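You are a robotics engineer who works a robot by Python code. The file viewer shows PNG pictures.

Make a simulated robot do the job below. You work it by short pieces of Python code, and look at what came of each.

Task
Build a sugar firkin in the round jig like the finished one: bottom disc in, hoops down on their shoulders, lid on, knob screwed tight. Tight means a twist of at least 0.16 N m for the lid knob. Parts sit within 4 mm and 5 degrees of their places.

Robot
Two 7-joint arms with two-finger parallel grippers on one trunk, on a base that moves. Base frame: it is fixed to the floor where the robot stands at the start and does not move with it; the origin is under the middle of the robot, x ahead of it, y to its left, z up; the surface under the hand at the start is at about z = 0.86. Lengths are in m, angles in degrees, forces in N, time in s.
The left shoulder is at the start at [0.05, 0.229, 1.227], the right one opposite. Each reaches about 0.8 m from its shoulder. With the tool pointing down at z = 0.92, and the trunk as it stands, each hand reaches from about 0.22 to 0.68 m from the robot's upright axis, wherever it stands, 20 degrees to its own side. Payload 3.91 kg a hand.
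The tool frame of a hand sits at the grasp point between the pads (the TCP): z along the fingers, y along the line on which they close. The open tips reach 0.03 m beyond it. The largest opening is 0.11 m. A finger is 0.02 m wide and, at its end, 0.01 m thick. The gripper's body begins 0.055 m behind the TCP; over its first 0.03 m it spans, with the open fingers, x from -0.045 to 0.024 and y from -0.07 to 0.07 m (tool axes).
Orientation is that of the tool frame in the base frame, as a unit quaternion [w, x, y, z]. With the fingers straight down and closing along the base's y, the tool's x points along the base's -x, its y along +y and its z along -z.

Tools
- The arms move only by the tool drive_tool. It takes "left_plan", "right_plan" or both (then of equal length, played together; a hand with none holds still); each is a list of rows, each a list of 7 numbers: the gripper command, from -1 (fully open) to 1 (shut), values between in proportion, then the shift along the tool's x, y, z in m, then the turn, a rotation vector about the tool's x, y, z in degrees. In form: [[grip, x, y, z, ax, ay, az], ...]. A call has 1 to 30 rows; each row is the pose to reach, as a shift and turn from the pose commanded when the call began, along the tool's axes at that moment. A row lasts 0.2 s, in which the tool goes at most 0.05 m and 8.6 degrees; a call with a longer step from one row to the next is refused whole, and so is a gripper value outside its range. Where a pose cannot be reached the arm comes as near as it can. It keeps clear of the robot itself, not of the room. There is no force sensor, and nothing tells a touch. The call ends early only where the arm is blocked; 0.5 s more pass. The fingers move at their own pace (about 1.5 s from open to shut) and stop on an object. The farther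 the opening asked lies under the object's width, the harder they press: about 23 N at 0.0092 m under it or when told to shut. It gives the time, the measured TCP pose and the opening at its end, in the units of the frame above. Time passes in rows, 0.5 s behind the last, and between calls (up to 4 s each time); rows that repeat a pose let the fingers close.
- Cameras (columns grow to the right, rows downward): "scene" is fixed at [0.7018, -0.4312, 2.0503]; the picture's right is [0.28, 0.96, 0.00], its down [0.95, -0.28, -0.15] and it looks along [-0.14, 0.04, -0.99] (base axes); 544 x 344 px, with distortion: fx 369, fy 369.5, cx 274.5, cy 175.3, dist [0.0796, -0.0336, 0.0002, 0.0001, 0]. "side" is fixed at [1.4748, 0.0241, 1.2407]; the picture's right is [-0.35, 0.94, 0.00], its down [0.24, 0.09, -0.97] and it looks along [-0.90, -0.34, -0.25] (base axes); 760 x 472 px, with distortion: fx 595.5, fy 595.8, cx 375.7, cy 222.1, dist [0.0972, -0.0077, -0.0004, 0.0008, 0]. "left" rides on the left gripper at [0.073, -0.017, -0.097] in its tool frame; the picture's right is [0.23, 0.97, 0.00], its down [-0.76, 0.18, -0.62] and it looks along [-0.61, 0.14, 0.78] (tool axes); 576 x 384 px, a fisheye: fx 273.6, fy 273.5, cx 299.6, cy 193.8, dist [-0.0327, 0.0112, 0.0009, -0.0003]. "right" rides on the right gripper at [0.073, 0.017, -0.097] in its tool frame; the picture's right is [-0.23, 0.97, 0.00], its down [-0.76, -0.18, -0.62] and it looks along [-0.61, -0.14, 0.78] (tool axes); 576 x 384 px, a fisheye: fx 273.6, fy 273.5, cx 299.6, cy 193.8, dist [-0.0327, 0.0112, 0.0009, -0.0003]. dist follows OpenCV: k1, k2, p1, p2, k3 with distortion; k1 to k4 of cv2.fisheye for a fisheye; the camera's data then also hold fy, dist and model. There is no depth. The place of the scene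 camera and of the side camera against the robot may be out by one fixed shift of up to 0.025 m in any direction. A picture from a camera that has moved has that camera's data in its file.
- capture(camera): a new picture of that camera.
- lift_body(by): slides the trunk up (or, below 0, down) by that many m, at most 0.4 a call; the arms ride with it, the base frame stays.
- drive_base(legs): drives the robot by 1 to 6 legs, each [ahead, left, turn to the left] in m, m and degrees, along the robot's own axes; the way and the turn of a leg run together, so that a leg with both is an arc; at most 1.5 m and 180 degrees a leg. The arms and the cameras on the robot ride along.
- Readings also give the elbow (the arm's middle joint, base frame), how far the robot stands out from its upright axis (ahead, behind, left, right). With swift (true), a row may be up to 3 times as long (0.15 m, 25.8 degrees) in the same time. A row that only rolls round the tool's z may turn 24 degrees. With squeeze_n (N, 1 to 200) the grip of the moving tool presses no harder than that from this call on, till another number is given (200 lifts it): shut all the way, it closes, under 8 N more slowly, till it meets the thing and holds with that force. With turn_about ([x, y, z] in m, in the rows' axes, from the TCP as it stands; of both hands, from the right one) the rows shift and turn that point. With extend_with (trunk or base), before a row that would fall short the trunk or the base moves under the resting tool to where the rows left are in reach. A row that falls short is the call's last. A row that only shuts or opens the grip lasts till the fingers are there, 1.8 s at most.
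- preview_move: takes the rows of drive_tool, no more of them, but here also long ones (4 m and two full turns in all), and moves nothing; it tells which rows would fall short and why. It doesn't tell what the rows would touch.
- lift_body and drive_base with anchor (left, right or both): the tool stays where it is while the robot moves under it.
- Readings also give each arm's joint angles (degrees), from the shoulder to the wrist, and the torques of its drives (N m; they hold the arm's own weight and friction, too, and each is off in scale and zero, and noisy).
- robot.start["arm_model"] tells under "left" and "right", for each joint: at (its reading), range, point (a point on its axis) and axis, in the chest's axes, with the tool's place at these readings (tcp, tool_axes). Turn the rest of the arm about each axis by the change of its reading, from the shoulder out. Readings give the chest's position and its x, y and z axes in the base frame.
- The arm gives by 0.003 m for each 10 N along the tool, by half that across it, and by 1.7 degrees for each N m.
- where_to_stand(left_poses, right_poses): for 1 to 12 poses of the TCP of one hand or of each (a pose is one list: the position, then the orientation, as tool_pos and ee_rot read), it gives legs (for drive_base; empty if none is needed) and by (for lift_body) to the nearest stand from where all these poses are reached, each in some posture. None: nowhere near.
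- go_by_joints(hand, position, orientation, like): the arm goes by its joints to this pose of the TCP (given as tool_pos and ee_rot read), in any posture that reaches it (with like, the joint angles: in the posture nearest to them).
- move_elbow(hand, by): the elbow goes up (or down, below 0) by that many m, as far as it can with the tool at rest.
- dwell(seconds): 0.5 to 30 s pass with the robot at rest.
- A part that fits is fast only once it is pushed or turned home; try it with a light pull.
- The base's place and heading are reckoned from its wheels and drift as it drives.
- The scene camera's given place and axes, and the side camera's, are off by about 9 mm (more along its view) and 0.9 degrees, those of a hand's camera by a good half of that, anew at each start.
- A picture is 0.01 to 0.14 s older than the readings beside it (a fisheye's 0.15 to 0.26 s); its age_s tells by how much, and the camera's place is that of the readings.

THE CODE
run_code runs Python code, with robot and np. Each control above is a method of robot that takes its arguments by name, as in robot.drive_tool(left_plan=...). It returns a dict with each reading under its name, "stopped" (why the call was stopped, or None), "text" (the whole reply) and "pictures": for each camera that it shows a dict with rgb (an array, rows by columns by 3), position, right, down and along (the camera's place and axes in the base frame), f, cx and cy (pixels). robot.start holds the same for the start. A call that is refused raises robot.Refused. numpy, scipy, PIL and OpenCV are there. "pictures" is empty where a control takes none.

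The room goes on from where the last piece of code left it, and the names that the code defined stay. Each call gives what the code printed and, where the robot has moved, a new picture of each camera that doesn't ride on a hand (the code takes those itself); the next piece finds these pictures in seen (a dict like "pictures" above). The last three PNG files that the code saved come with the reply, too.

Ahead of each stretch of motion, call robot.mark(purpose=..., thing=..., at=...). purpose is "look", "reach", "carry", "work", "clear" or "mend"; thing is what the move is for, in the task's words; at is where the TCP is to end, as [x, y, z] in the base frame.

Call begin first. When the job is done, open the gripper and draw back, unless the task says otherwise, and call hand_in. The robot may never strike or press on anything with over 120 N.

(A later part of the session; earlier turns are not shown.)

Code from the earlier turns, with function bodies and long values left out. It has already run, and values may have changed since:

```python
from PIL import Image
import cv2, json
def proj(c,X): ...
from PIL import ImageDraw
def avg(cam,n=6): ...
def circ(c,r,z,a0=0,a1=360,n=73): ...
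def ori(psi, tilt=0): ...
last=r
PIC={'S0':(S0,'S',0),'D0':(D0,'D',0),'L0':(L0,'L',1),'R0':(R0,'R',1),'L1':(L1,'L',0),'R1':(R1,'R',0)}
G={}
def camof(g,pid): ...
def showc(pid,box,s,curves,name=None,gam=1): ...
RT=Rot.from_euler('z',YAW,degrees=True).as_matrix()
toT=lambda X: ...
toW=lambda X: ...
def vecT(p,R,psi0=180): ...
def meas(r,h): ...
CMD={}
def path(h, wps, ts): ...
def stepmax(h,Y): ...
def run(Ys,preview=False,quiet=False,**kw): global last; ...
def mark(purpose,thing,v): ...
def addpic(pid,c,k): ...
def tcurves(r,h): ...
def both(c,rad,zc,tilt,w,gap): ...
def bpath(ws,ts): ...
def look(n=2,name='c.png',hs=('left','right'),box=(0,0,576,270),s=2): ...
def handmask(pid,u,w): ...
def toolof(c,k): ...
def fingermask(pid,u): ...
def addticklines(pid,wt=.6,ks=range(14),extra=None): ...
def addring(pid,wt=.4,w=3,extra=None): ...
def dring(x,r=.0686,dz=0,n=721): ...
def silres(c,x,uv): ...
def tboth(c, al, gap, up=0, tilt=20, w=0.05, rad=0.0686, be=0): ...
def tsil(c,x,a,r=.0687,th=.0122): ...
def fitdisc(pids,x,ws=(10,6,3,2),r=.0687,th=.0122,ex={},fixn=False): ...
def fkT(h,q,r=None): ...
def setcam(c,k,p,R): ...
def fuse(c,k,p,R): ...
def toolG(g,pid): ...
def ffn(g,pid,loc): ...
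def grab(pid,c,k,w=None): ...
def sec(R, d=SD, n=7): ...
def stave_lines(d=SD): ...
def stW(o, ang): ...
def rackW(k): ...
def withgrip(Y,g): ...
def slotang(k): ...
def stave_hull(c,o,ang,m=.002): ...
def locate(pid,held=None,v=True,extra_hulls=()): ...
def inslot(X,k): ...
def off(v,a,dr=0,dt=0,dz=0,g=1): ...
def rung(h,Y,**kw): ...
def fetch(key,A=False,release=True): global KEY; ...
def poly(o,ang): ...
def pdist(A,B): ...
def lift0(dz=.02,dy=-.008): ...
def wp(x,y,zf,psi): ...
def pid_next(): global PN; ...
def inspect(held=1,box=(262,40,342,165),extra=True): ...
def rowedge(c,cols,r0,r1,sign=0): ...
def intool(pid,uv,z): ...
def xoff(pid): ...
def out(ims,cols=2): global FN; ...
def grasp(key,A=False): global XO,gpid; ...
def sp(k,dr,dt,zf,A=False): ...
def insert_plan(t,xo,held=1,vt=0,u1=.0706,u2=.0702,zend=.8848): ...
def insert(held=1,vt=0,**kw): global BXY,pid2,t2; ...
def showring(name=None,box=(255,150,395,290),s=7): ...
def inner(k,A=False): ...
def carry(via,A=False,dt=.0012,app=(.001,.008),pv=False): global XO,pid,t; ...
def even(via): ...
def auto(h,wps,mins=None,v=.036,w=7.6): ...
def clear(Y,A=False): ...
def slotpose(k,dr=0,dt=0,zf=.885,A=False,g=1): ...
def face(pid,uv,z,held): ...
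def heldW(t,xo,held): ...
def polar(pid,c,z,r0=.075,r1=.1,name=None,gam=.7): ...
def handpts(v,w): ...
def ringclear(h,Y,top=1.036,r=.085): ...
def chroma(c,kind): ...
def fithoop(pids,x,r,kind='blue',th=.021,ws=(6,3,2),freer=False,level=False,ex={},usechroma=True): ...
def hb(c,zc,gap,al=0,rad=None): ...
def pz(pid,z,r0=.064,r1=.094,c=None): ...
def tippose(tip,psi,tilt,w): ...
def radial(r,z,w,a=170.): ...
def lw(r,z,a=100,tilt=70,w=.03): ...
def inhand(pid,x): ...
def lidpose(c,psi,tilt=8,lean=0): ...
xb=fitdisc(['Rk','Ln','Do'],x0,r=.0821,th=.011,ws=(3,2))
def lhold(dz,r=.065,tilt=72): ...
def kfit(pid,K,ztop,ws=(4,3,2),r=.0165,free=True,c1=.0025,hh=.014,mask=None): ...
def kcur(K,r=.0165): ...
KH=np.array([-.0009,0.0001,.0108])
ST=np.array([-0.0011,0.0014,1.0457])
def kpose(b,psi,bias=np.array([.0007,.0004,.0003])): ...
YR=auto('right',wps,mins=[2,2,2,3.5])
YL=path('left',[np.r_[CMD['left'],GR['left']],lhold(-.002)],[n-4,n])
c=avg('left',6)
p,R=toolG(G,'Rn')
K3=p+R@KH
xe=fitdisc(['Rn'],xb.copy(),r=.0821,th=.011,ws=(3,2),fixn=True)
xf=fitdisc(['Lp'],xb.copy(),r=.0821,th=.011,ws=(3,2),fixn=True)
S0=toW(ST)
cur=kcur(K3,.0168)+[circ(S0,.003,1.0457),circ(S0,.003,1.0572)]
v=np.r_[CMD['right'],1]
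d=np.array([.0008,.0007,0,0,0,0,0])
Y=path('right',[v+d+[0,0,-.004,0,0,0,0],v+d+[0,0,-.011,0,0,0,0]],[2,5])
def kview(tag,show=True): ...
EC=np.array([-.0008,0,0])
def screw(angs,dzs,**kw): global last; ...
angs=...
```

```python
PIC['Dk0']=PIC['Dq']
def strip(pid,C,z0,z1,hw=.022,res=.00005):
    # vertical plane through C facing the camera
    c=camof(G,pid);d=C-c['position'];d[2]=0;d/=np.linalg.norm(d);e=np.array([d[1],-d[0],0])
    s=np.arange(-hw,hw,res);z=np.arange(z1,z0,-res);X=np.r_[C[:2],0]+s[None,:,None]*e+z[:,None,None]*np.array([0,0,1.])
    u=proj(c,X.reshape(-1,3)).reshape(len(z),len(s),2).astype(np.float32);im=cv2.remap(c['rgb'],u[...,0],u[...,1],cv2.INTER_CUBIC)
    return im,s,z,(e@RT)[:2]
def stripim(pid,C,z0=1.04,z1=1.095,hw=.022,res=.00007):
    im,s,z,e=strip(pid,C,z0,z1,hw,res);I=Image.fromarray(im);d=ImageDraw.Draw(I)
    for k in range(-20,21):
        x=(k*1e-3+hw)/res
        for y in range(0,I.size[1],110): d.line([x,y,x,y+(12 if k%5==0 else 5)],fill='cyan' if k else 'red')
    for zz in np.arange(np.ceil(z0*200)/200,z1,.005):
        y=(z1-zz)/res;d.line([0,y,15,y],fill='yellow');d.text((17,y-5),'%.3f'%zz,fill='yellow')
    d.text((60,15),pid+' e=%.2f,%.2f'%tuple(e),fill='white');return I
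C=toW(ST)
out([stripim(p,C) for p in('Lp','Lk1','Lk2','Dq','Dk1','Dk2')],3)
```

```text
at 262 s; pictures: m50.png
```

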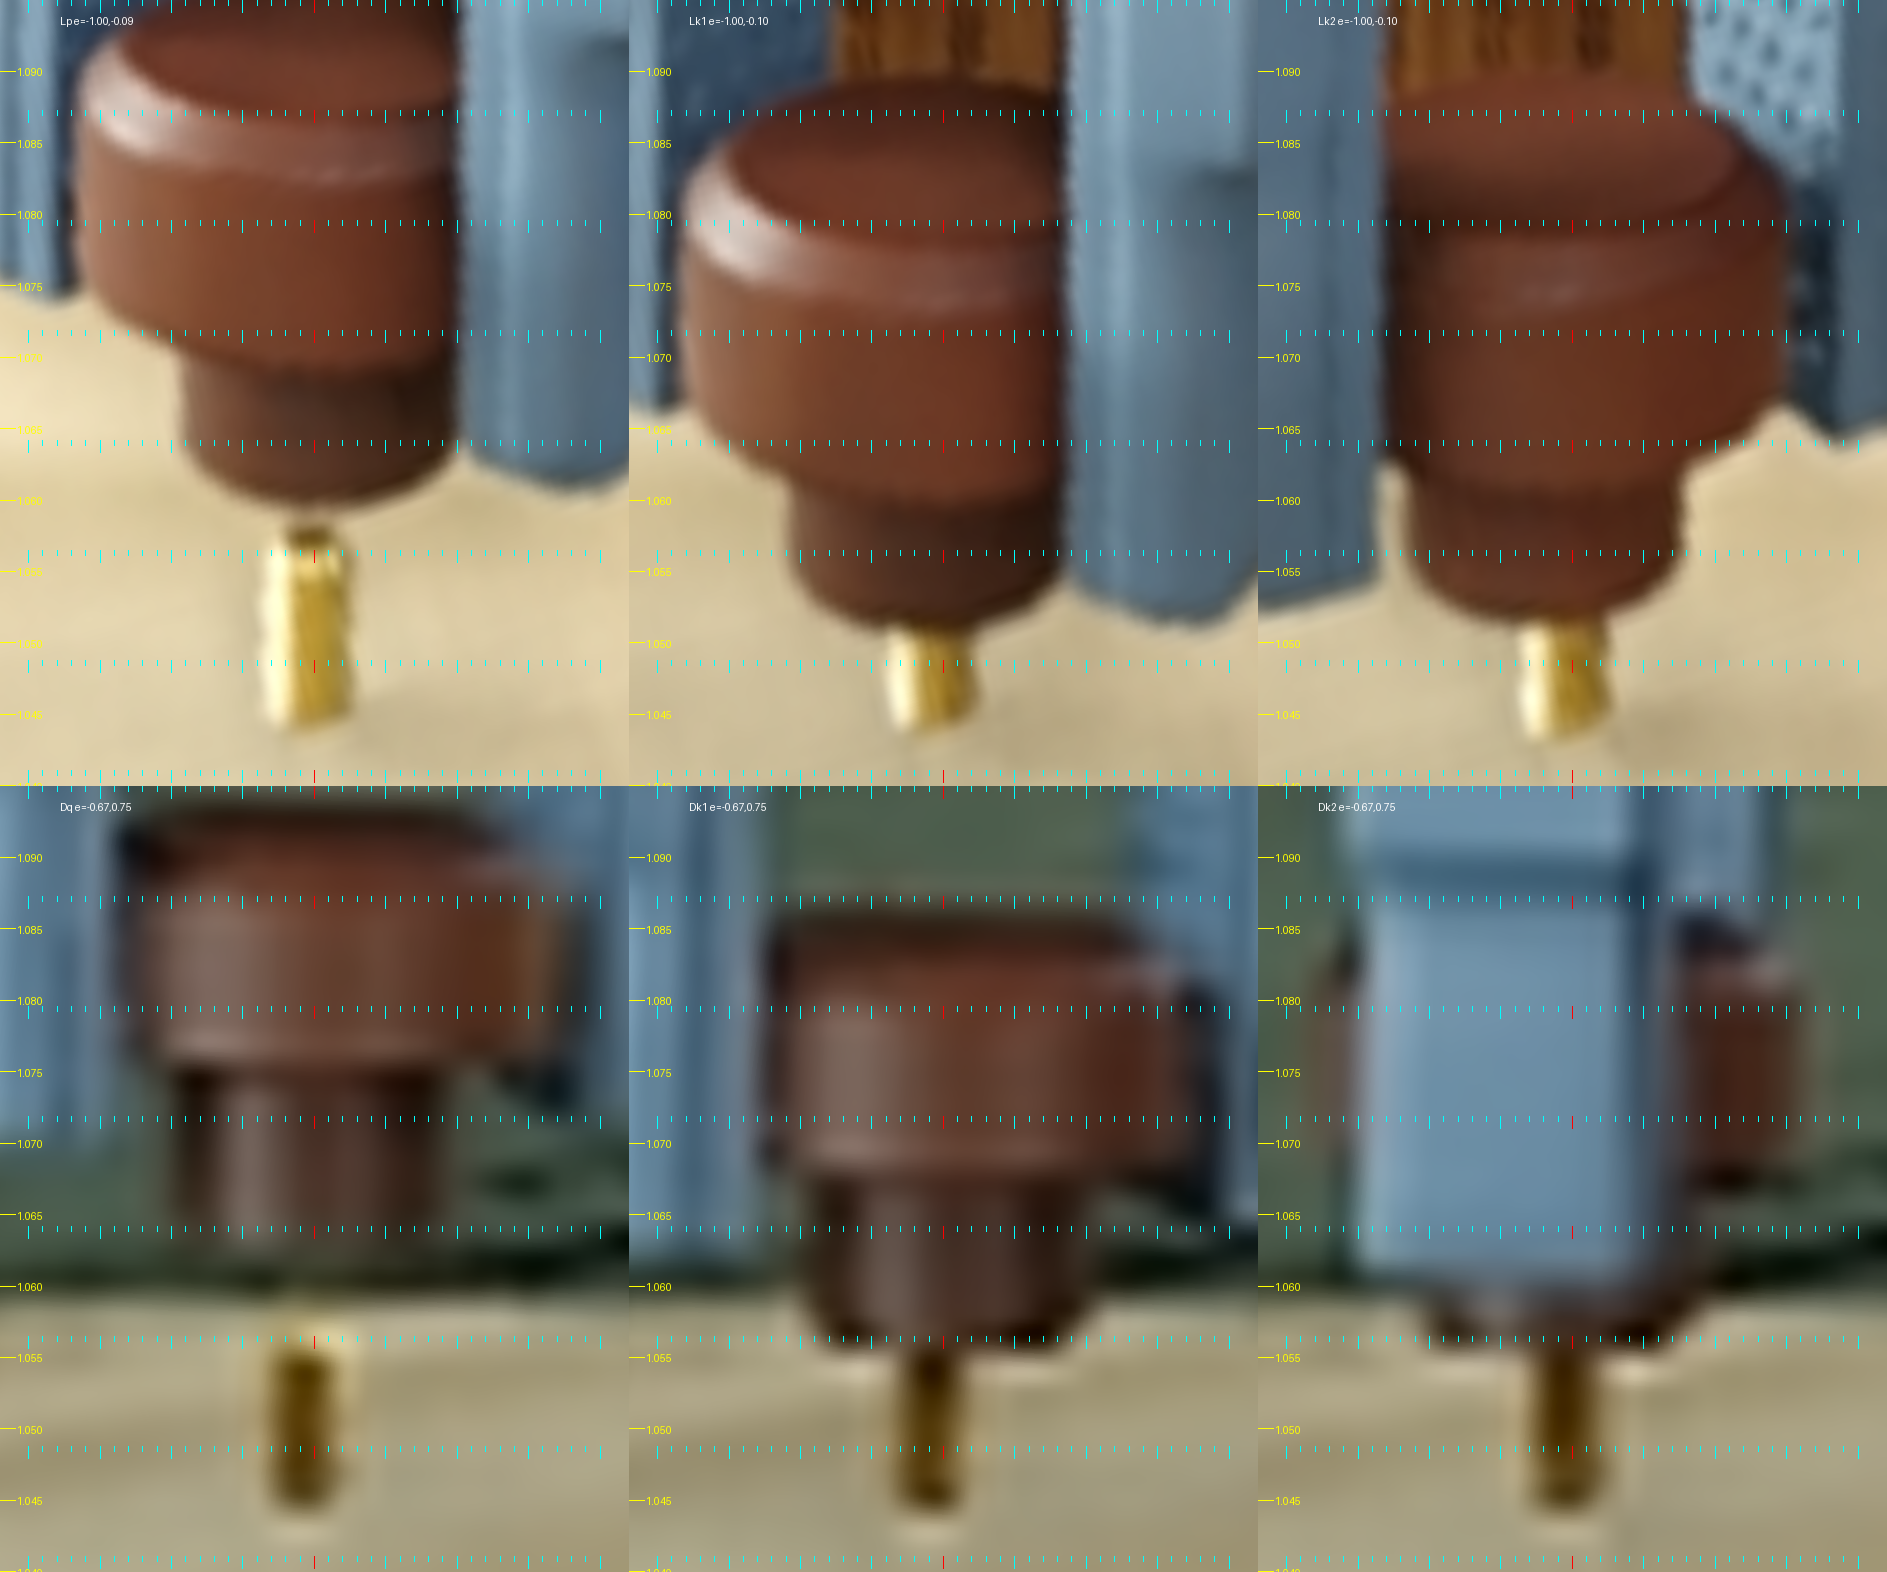

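```python
for pid in('Rn','Rk1','Rk2'):
    x=fitdisc([pid],xb.copy(),r=.0821,th=.011,ws=(4,3,2),fixn=True);p,R=toolG(G,pid)
    Kp=p+R@KH;K,_=kfit(pid,Kp,Kp[2],ws=(2,2),r=.0168,free=False)
    kb=K+R@[0,0,.0282]
    print(pid,'lid',toT(x[:3]),'in hand',np.round((x[:3]-p)@R*1e3,2),'knob in hand',np.round((K-p)@R*1e3,2),'knob-lid',np.round((toT(kb)-toT(x[:3]))*1e3,2))
out([showc(p,(235,115,345,215),5,[],gam=.7) for p in('Rn','Rk1','Rk2')],3)
out([showc(p,(100,0,480,260),2,[],gam=.8) for p in('Rk1','Rk2')],2)
```

```text
n 63 med 0.36385945577603007
Rn n 54 med 0.35 [-0.0013  0.0006  1.0897] r 0.0168
Rn lid [-0.0007  0.0007  1.0448] in hand [-1.42 -0.26 55.72] knob in hand [-1.19  0.05 10.8 ] knob-lid [-0.49 -0.04 16.72]
n 65 med 0.35155876411665277
Rk1 n 54 med 0.26 [-0.0005  0.0027  1.0823] r 0.0168
Rk1 lid [-0.001   0.0006  1.0442] in hand [ 0.82 -0.49 48.83] knob in hand [-1.17  0.11 10.8 ] knob-lid [0.49 2.03 9.83]
n 46 med 0.15917616427427225
Rk2 n 52 med 0.37 [0.0008 0.001  1.0836] r 0.0168
Rk2 lid [-0.0007  0.0017  1.0458] in hand [ 0.39 -0.94 48.59] knob in hand [-1.26  0.06 10.8 ] knob-lid [ 1.64 -0.87  9.6 ]
at 262 s; pictures: m51.png, m52.png
```

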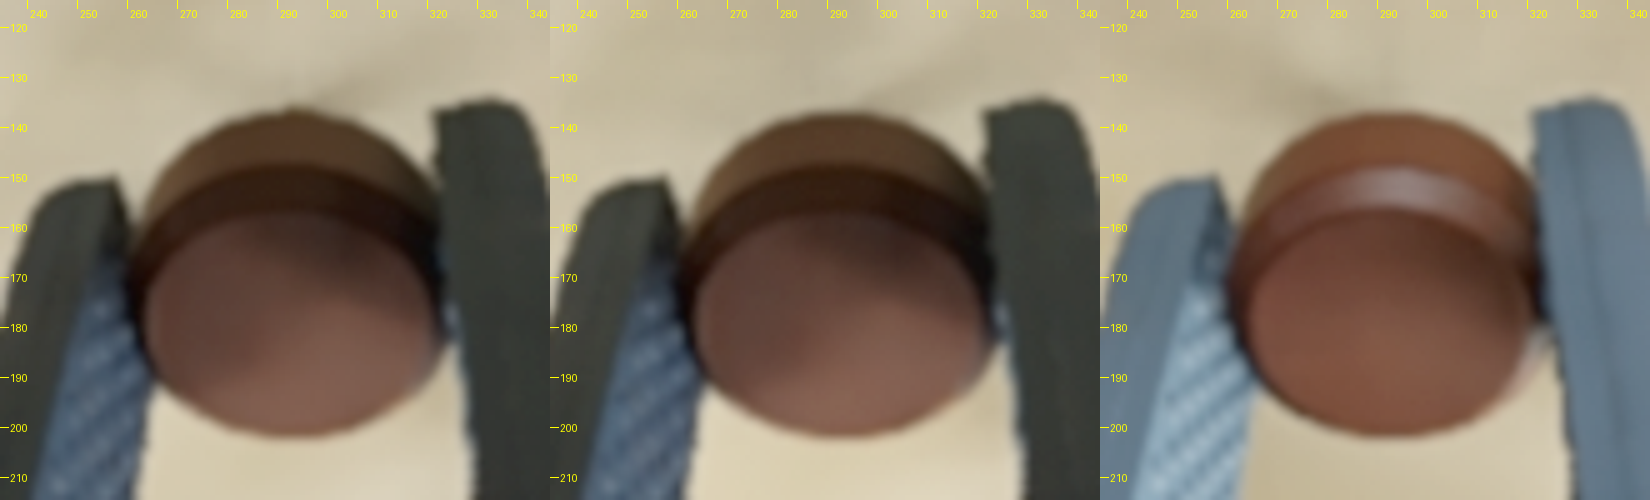

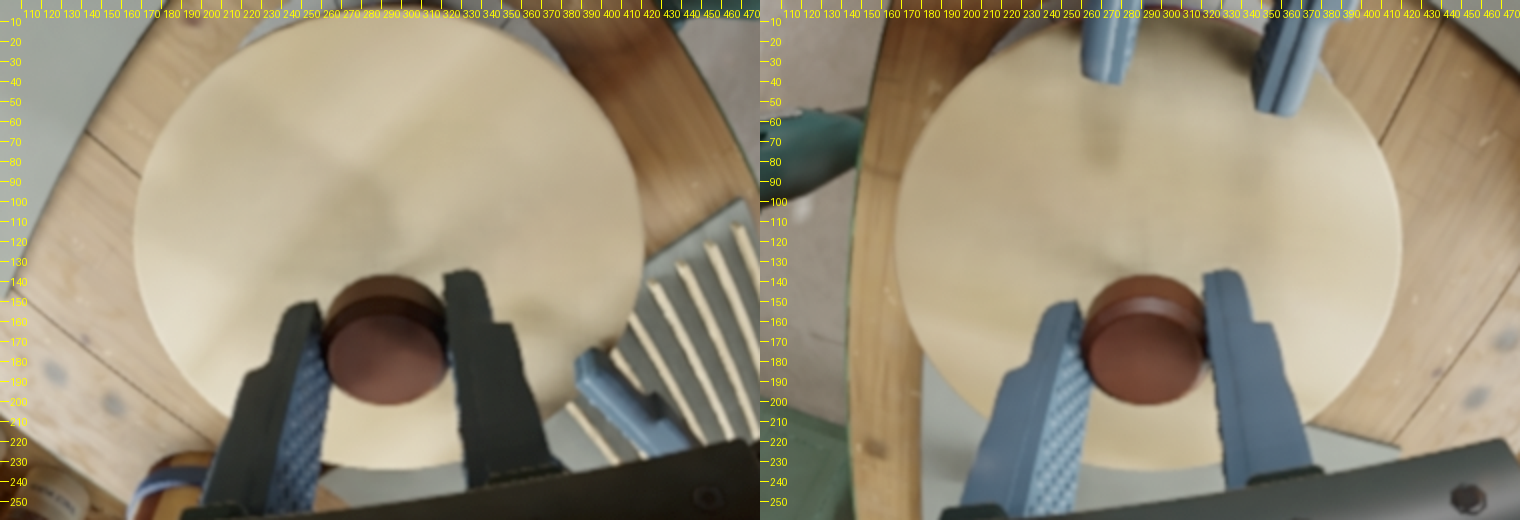

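```python
EC=np.zeros(3);KH=np.array([0,0,.009]);KB=KH+[0,0,.0282]
v=np.r_[CMD['right'],1]
Y=np.array([v+[-.0003,0,.0028,0,0,0,0],v+[-.0012,.0002,.0028,0,0,0,0],v+[-.0012,.0002,.002,0,0,0,0]])
mark('carry','knob',Y[-1])
run({'right':Y})
def kview2(tag,prev=None):
    c=avg('right',4);grab('R'+tag,c,'R');c=avg('left',8);grab('L'+tag,c,'L');PIC['D'+tag]=(avg('side',10),'D',0)
    pid='R'+tag;x=fitdisc([pid],xb.copy(),r=.0821,th=.011,ws=(4,3,2),fixn=True);p,R=toolG(G,pid)
    print('lid',toT(x[:3]),'knob-lid',np.round((toT(p+R@(KB+[-.0002,.0001,0]))-toT(x[:3]))*1e3,2),'tq',last['right_joint torques'],last['left_joint torques'])
    tg=([prev] if prev else [])+[tag]
    out([stripim(k+t,C) for k in'LD' for t in tg],len(tg) if prev else 2)
kview2('k3','k2')
```

```text
right t 262.3 err mm [1.5 0.8 1.2] deg [ 0.19 -0.25 -0.05] w 0.0323 q [97.0, 10.5, -85.8, 87.3, -83.6, 95.9, -41.2] chest z 1.2121
n 47 med 0.13144216047889665
lid [-0.0004  0.0019  1.0454] knob-lid [-0.37  1.06 11.57] tq [13.84, 1.16, 7.44, 0.09, -0.02, 0.06, 0.03] [8.04, 1.43, 4.56, 0.75, 0.08, 0.04, -0.1]
at 262 s; pictures: scene, side, m53.png
```

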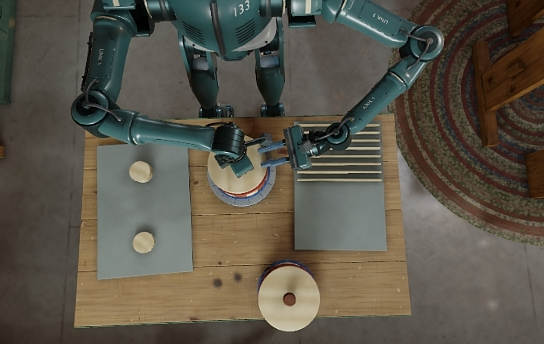

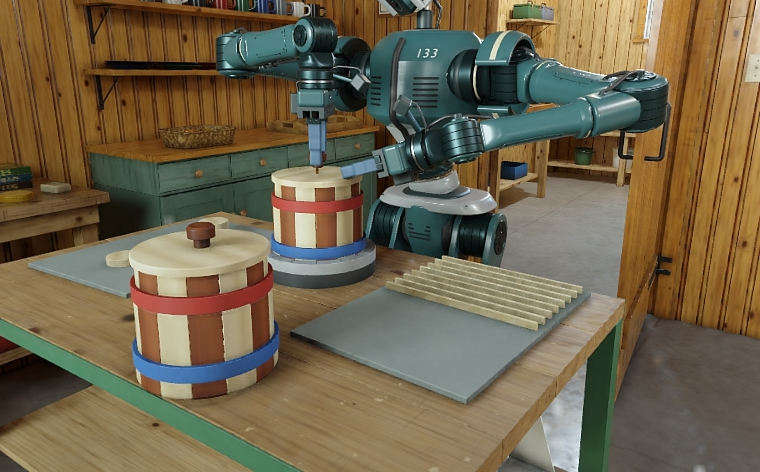

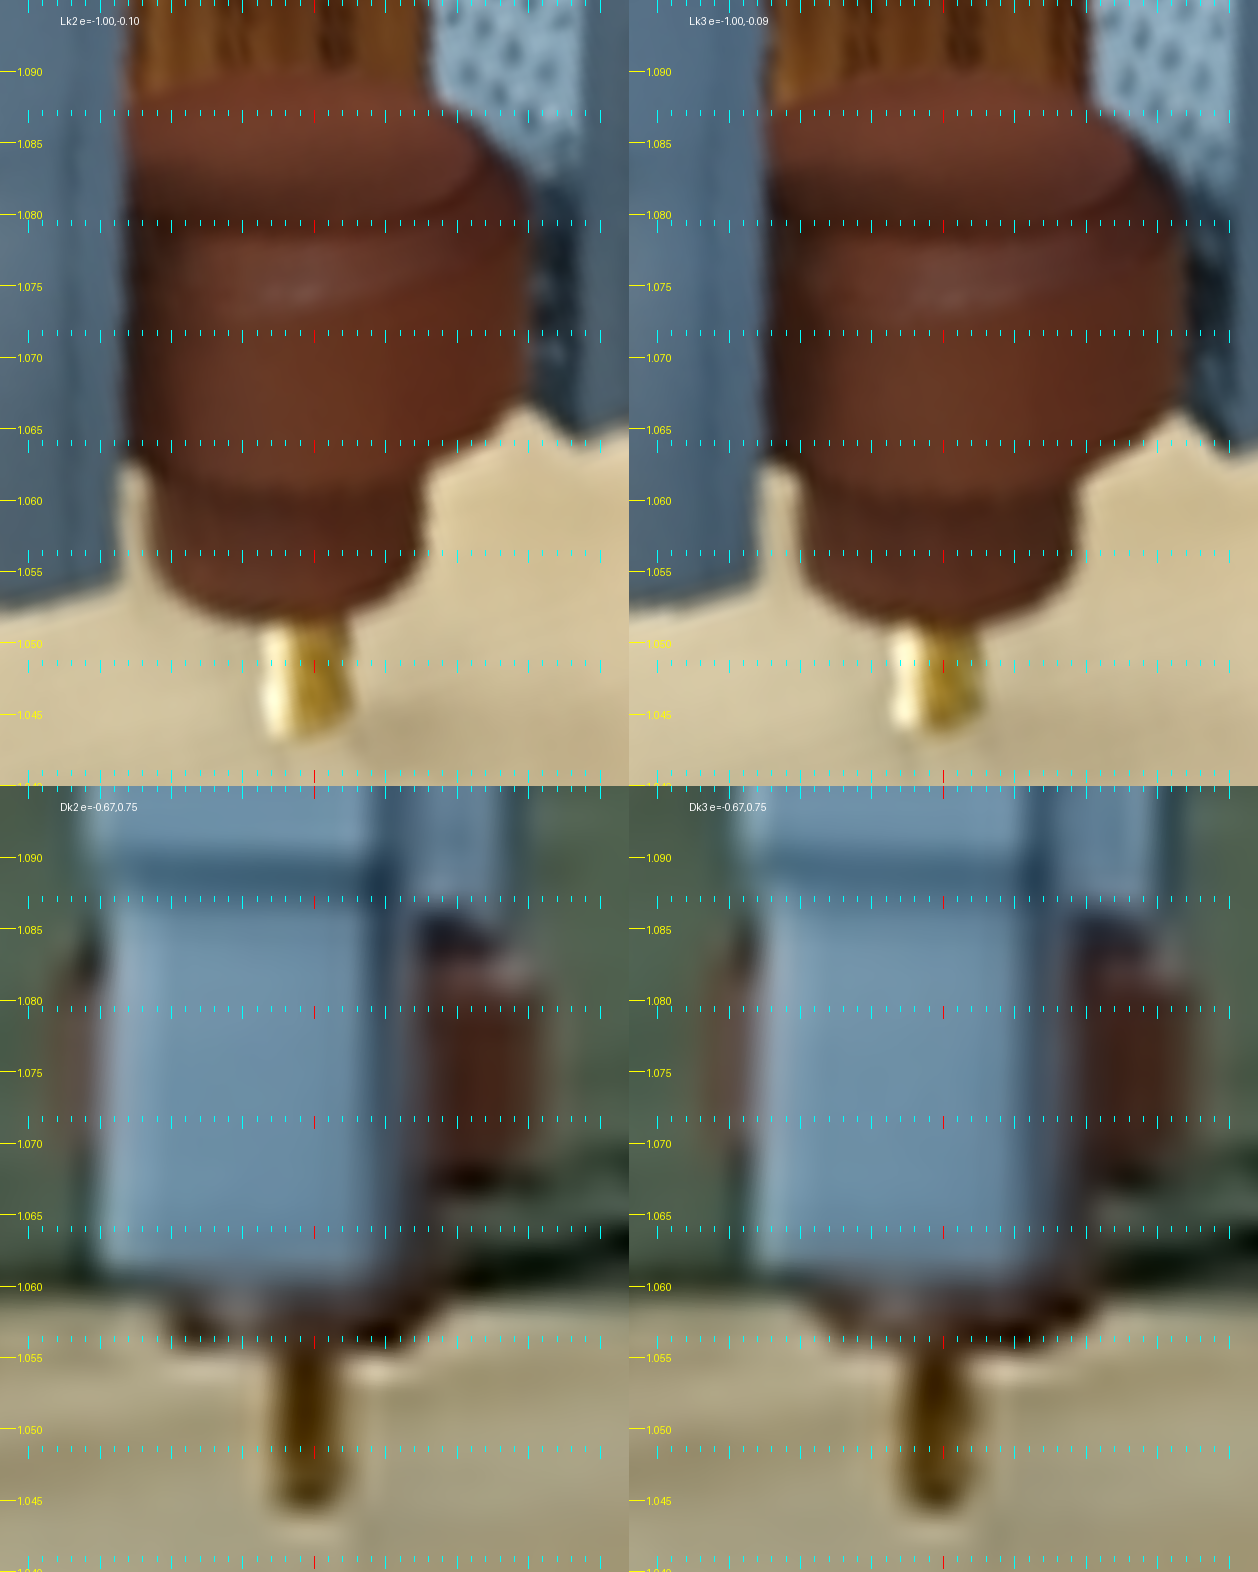

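```python
v=np.r_[CMD['right'],1]
Y=np.array([v+[.0003,-.0012,0,0,0,0,0],v+[.0003,-.0012,-.0005,0,0,0,0]])
run({'right':Y})
kview2('k4','k3')
```

```text
right t 262.8 err mm [0.4 0.1 0.6] deg [ 0.19 -0.25 -0.05] w 0.0323 q [96.9, 10.9, -85.9, 87.5, -83.6, 95.9, -41.4] chest z 1.2121
n 48 med 0.11855117950149932
lid [-0.0007  0.0005  1.0446] knob-lid [-0.21  0.35 11.21] tq [14.81, 0.99, 8.17, -0.06, -0.1, 0.03, -0.06] [7.93, 1.74, 4.61, 0.81, 0.08, 0.07, -0.09]
at 263 s; pictures: scene, side, m54.png
```

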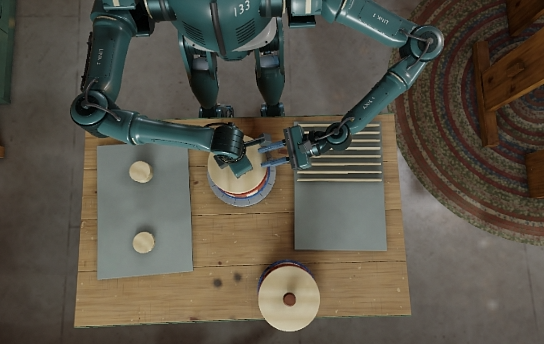

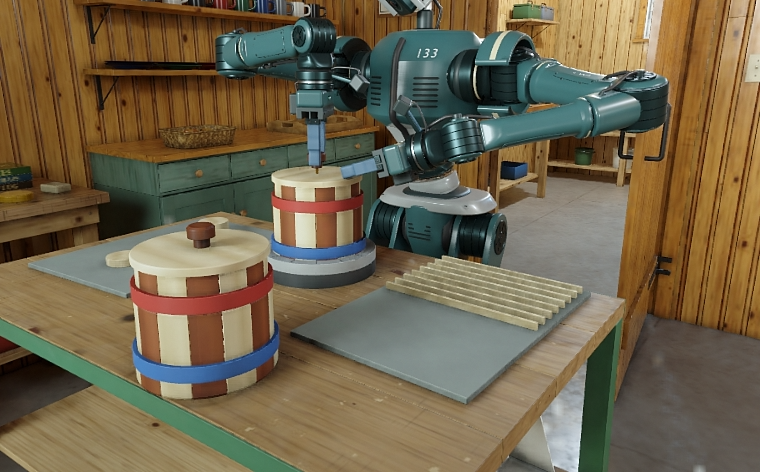

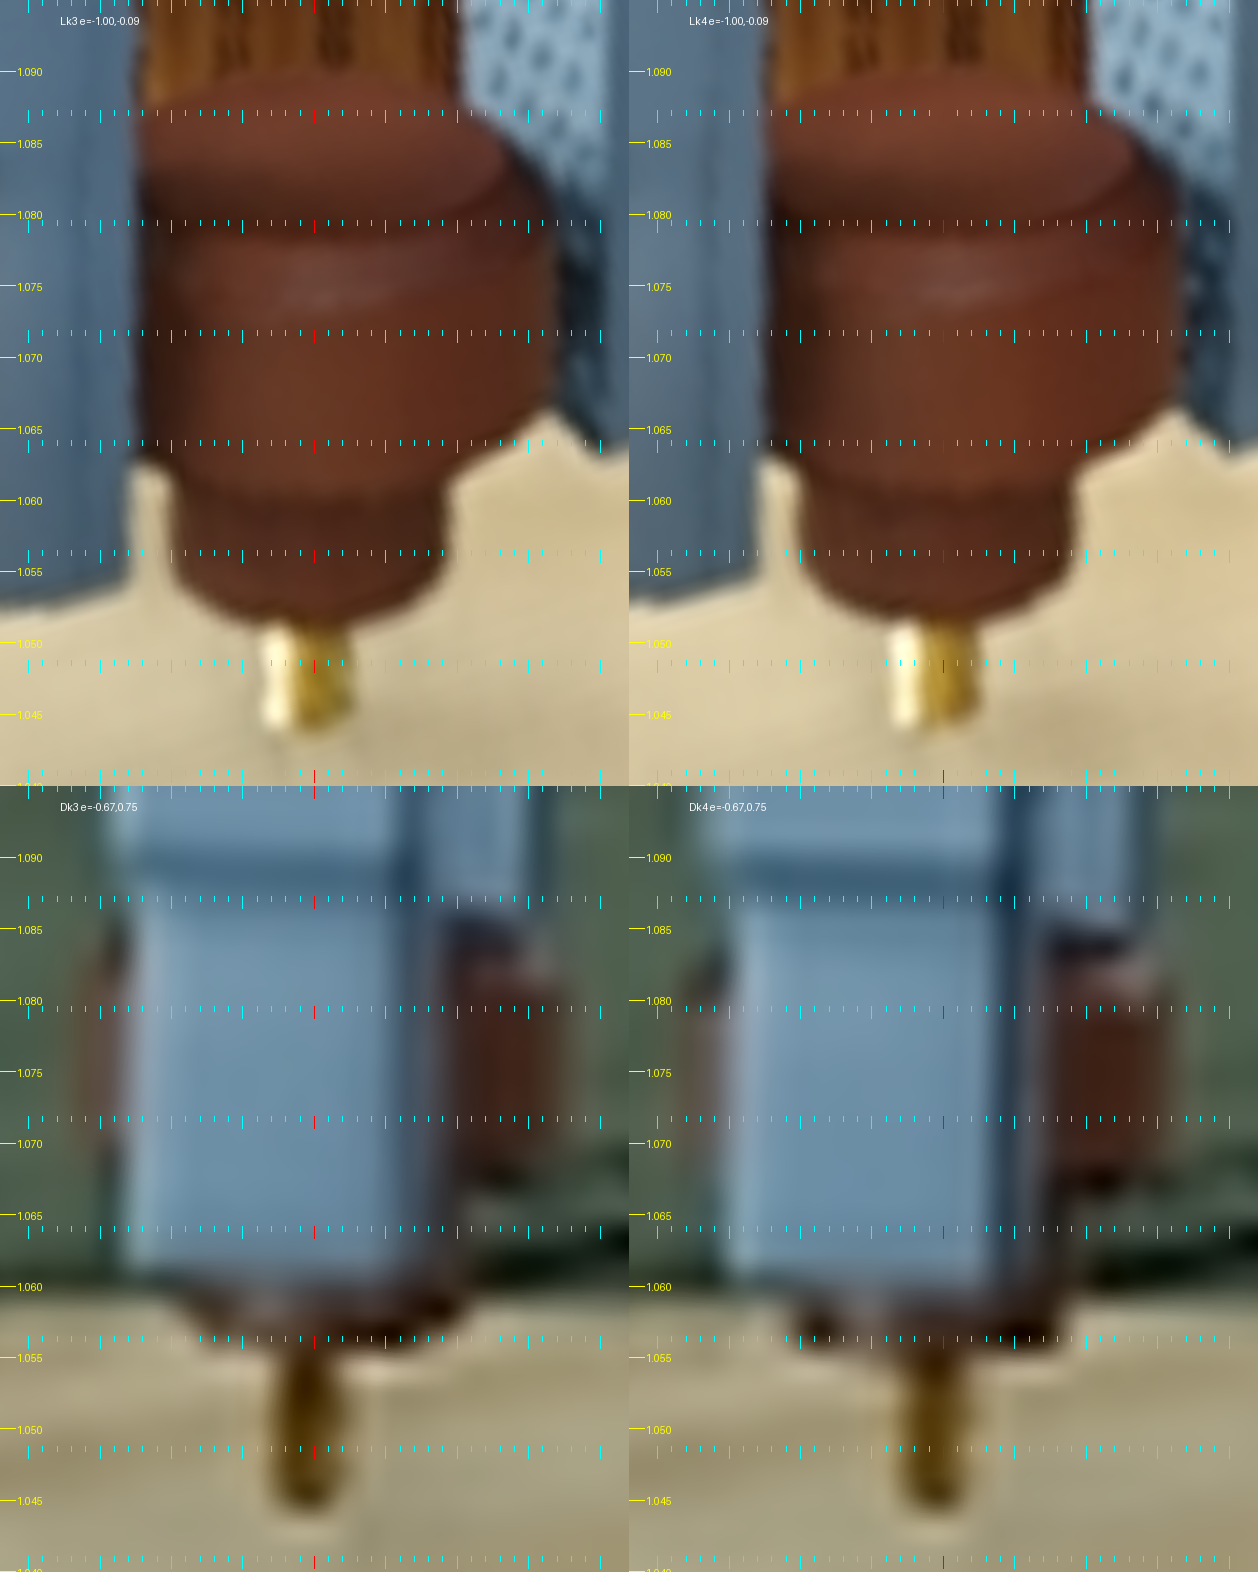

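```python
v=np.r_[CMD['right'],1]
Y=path('right',[v+[0,0,-.0045,0,0,0,0]],[3])
run({'right':Y})
kview2('k5','k4')
```

```text
right t 263.9 err mm [1.4 1.5 0.8] deg [ 0.19 -0.25 -0.05] w 0.0323 q [96.5, 11.0, -86.2, 87.8, -84.1, 95.4, -41.3] chest z 1.2121
n 50 med 0.1112947521200852
lid [-0.0003  0.0023  1.0459] knob-lid [-0.19 -0.91  5.54] tq [15.2, 0.85, 8.24, -0.07, 0.0, 0.16, 0.02] [7.82, 1.3, 4.61, 0.67, 0.09, 0.04, -0.09]
at 264 s; pictures: scene, side, m55.png
```

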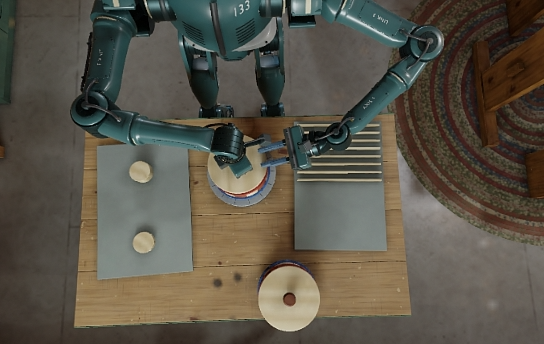

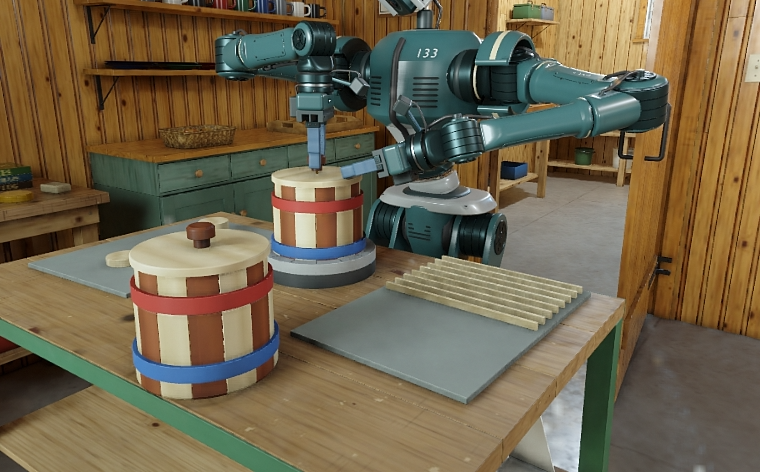

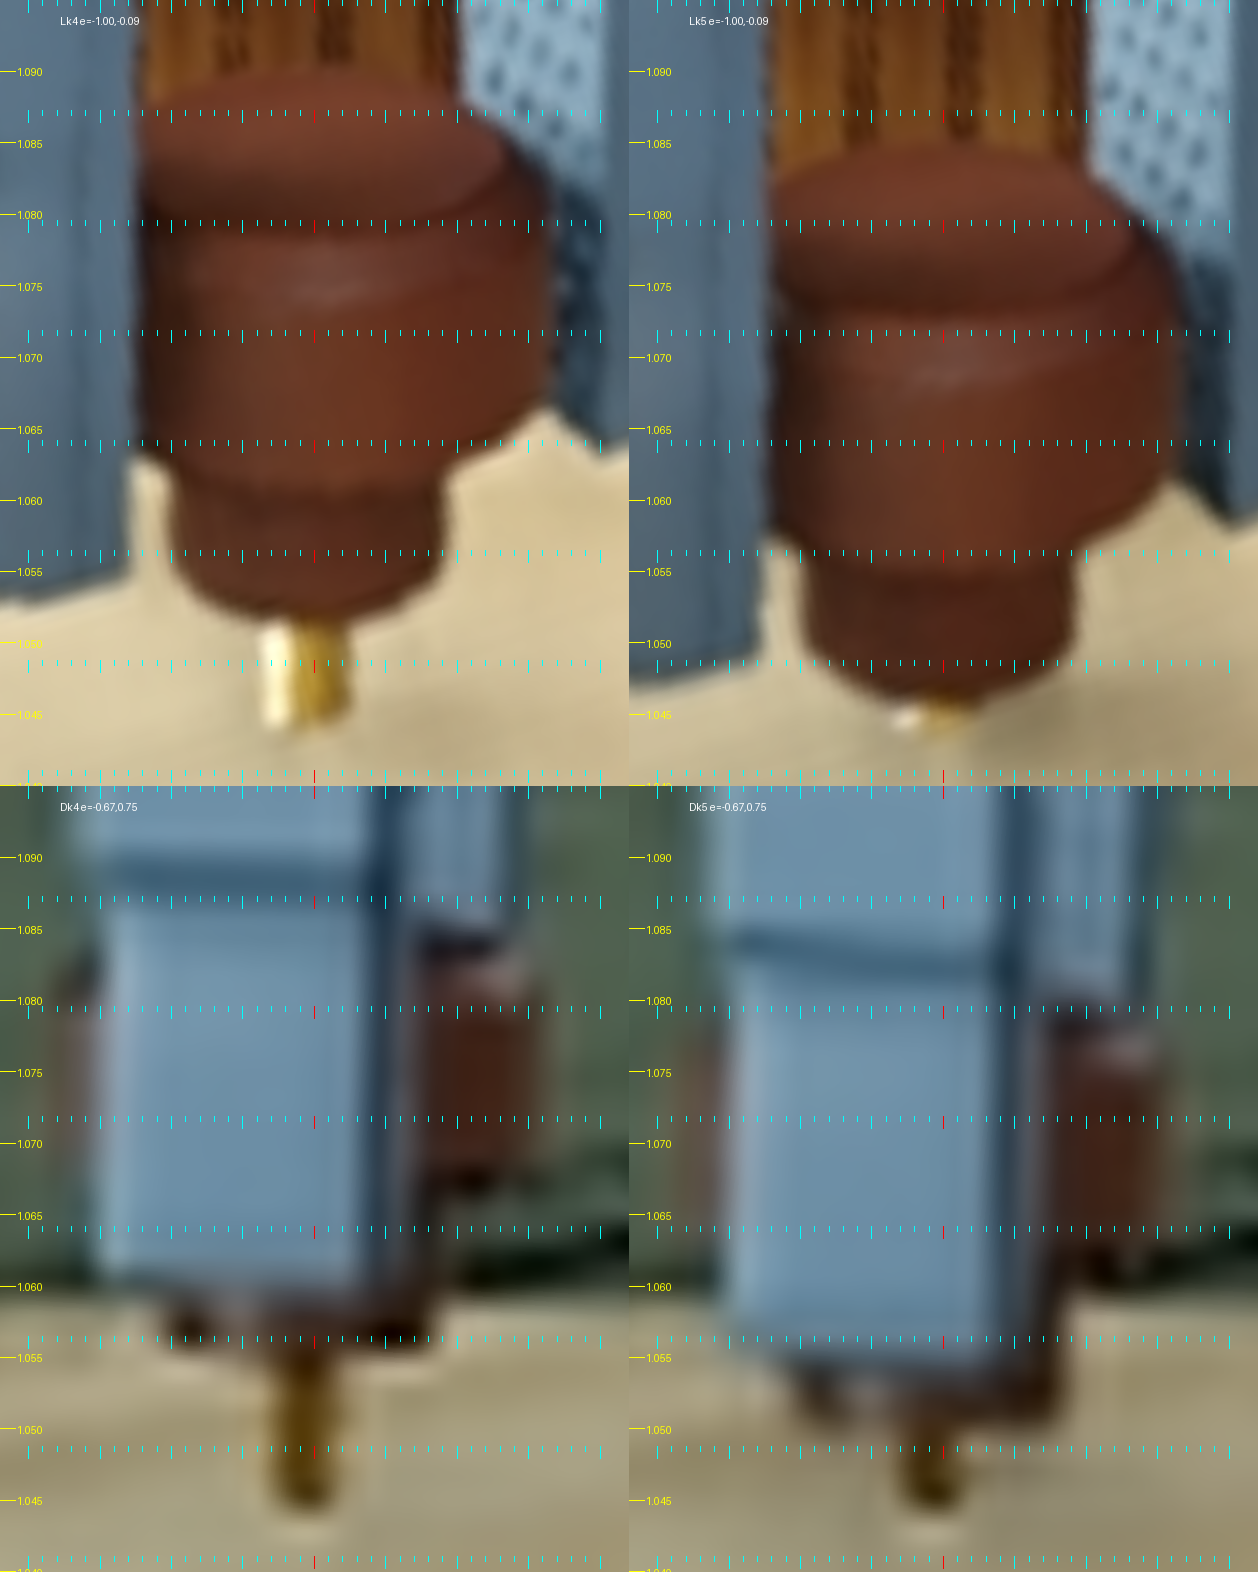

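```python
v=np.r_[CMD['right'],1]
Y=np.array([v+[0,0,0,a,0,0,0] for a in (14,37,60,83,106,122)]+[v+[0,.0002,dz,122,0,0,0] for dz in(-.002,-.004,-.0052)])
mark('work','knob',Y[-1])
run({'right':Y},roll=True)
kview2('k6','k5')
```

```text
right t 265.9 err mm [1.9 0.2 3.8] deg [-0.16 -0.26 -0.01] w 0.0323 q [93.5, 10.7, -83.0, 87.6, -86.8, 97.7, -162.9] chest z 1.2122
n 60 med 0.32817957721325774
lid [-0.0006  0.0022  1.0456] knob-lid [-0.2  -0.53  3.58] tq [12.79, -0.63, 6.0, -0.11, -0.2, -0.07, -0.07] [7.65, 1.04, 4.68, 0.7, 0.1, 0.07, -0.09]
at 266 s; pictures: scene, side, m56.png
```

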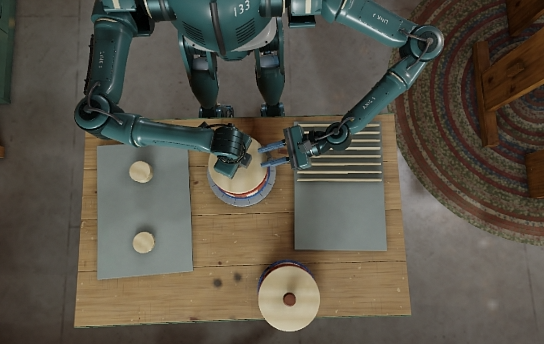

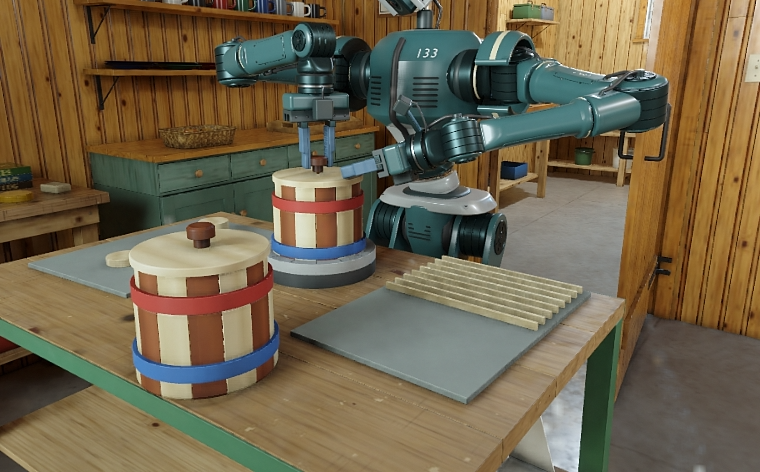

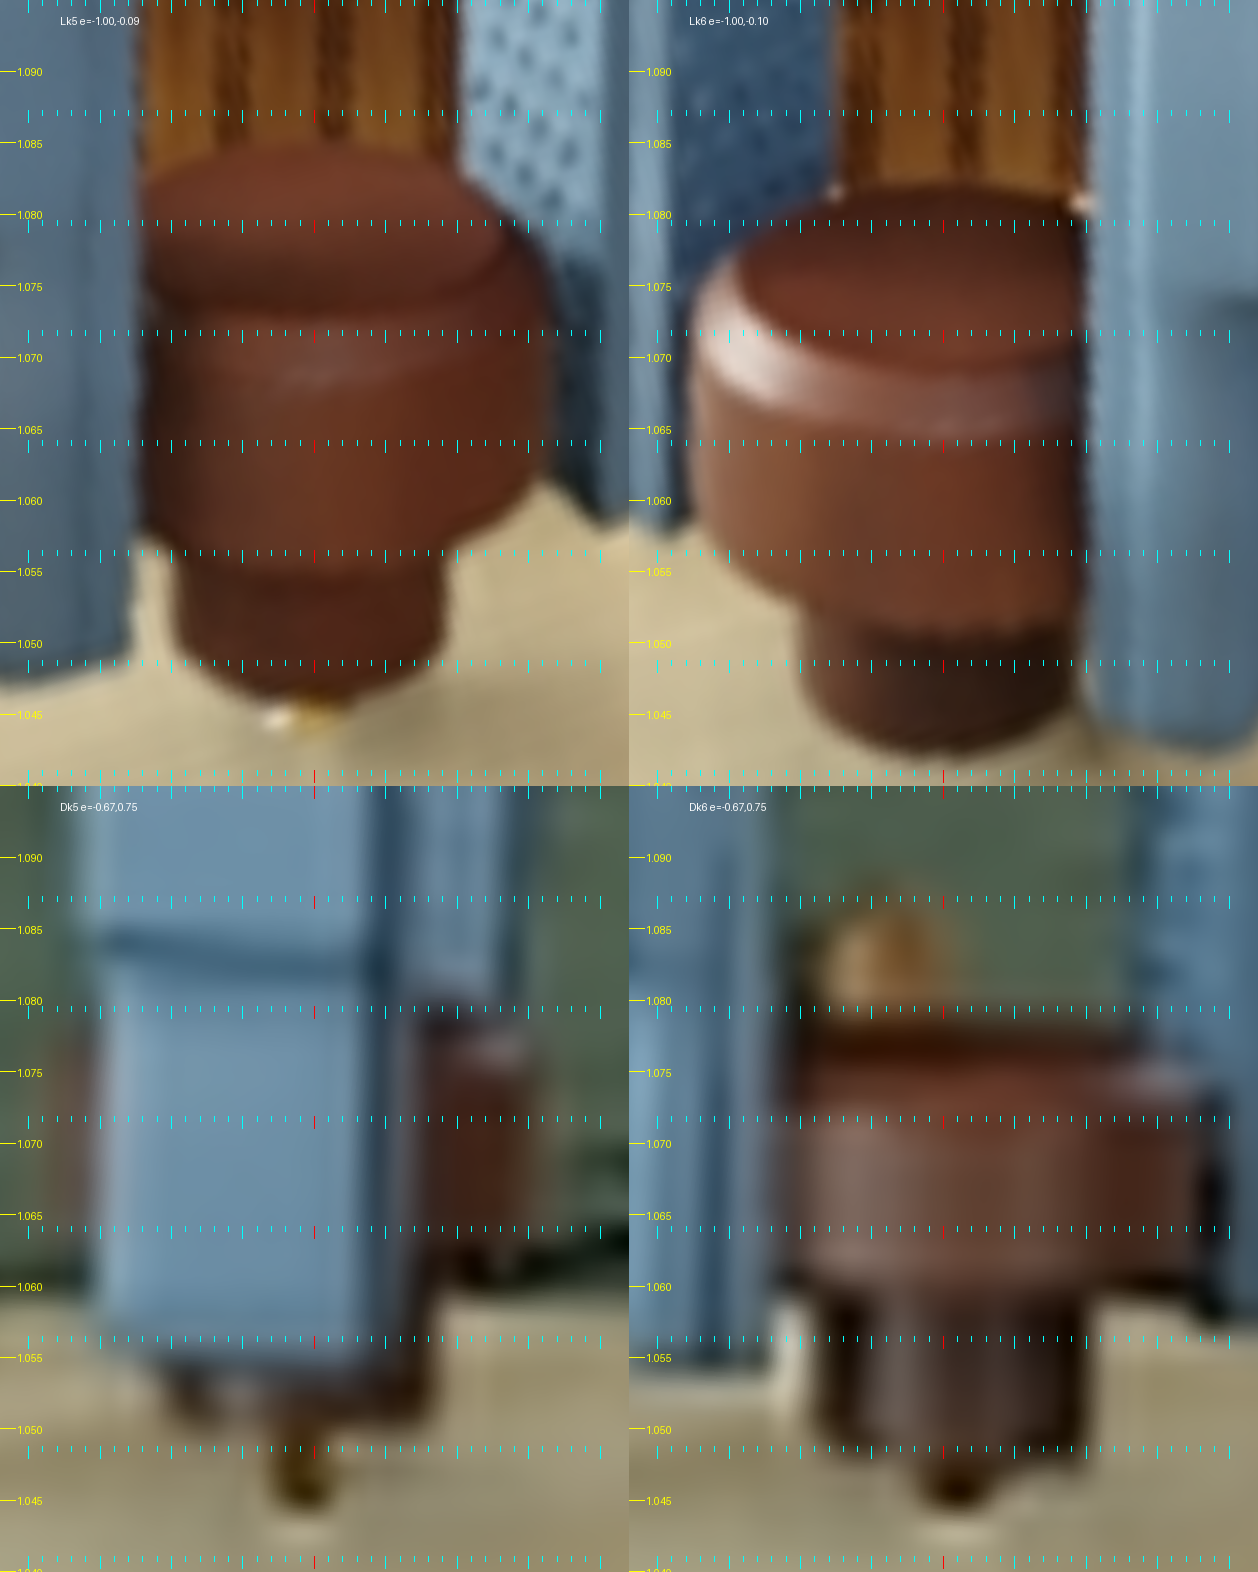

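```python
angs=np.array([8,22,42,62,82,102,122,142,160,173,180.])
screw(angs,angs*0)
kview2('k7','k6')
```

```text
t 268.4 None cmd [-0.0023  0.0015  1.0827 62.      0.      0.    ] err [0.4 0.7 3.7] [-0.31  0.16 -0.2 ] w 0.0323 q [99.1, 10.9, -88.6, 87.4, -81.3, 93.5, 16.5] tq [13.19, 1.02, 5.54, 0.36, 0.28, 0.12, 0.03]
n 50 med 0.11736220351345726
lid [-0.0004  0.0022  1.0455] knob-lid [-0.62 -0.13  3.07] tq [13.19, 1.02, 5.54, 0.36, 0.28, 0.12, 0.03] [7.78, 1.29, 4.36, 0.63, 0.04, 0.07, -0.07]
at 268 s; pictures: scene, side, m57.png
```

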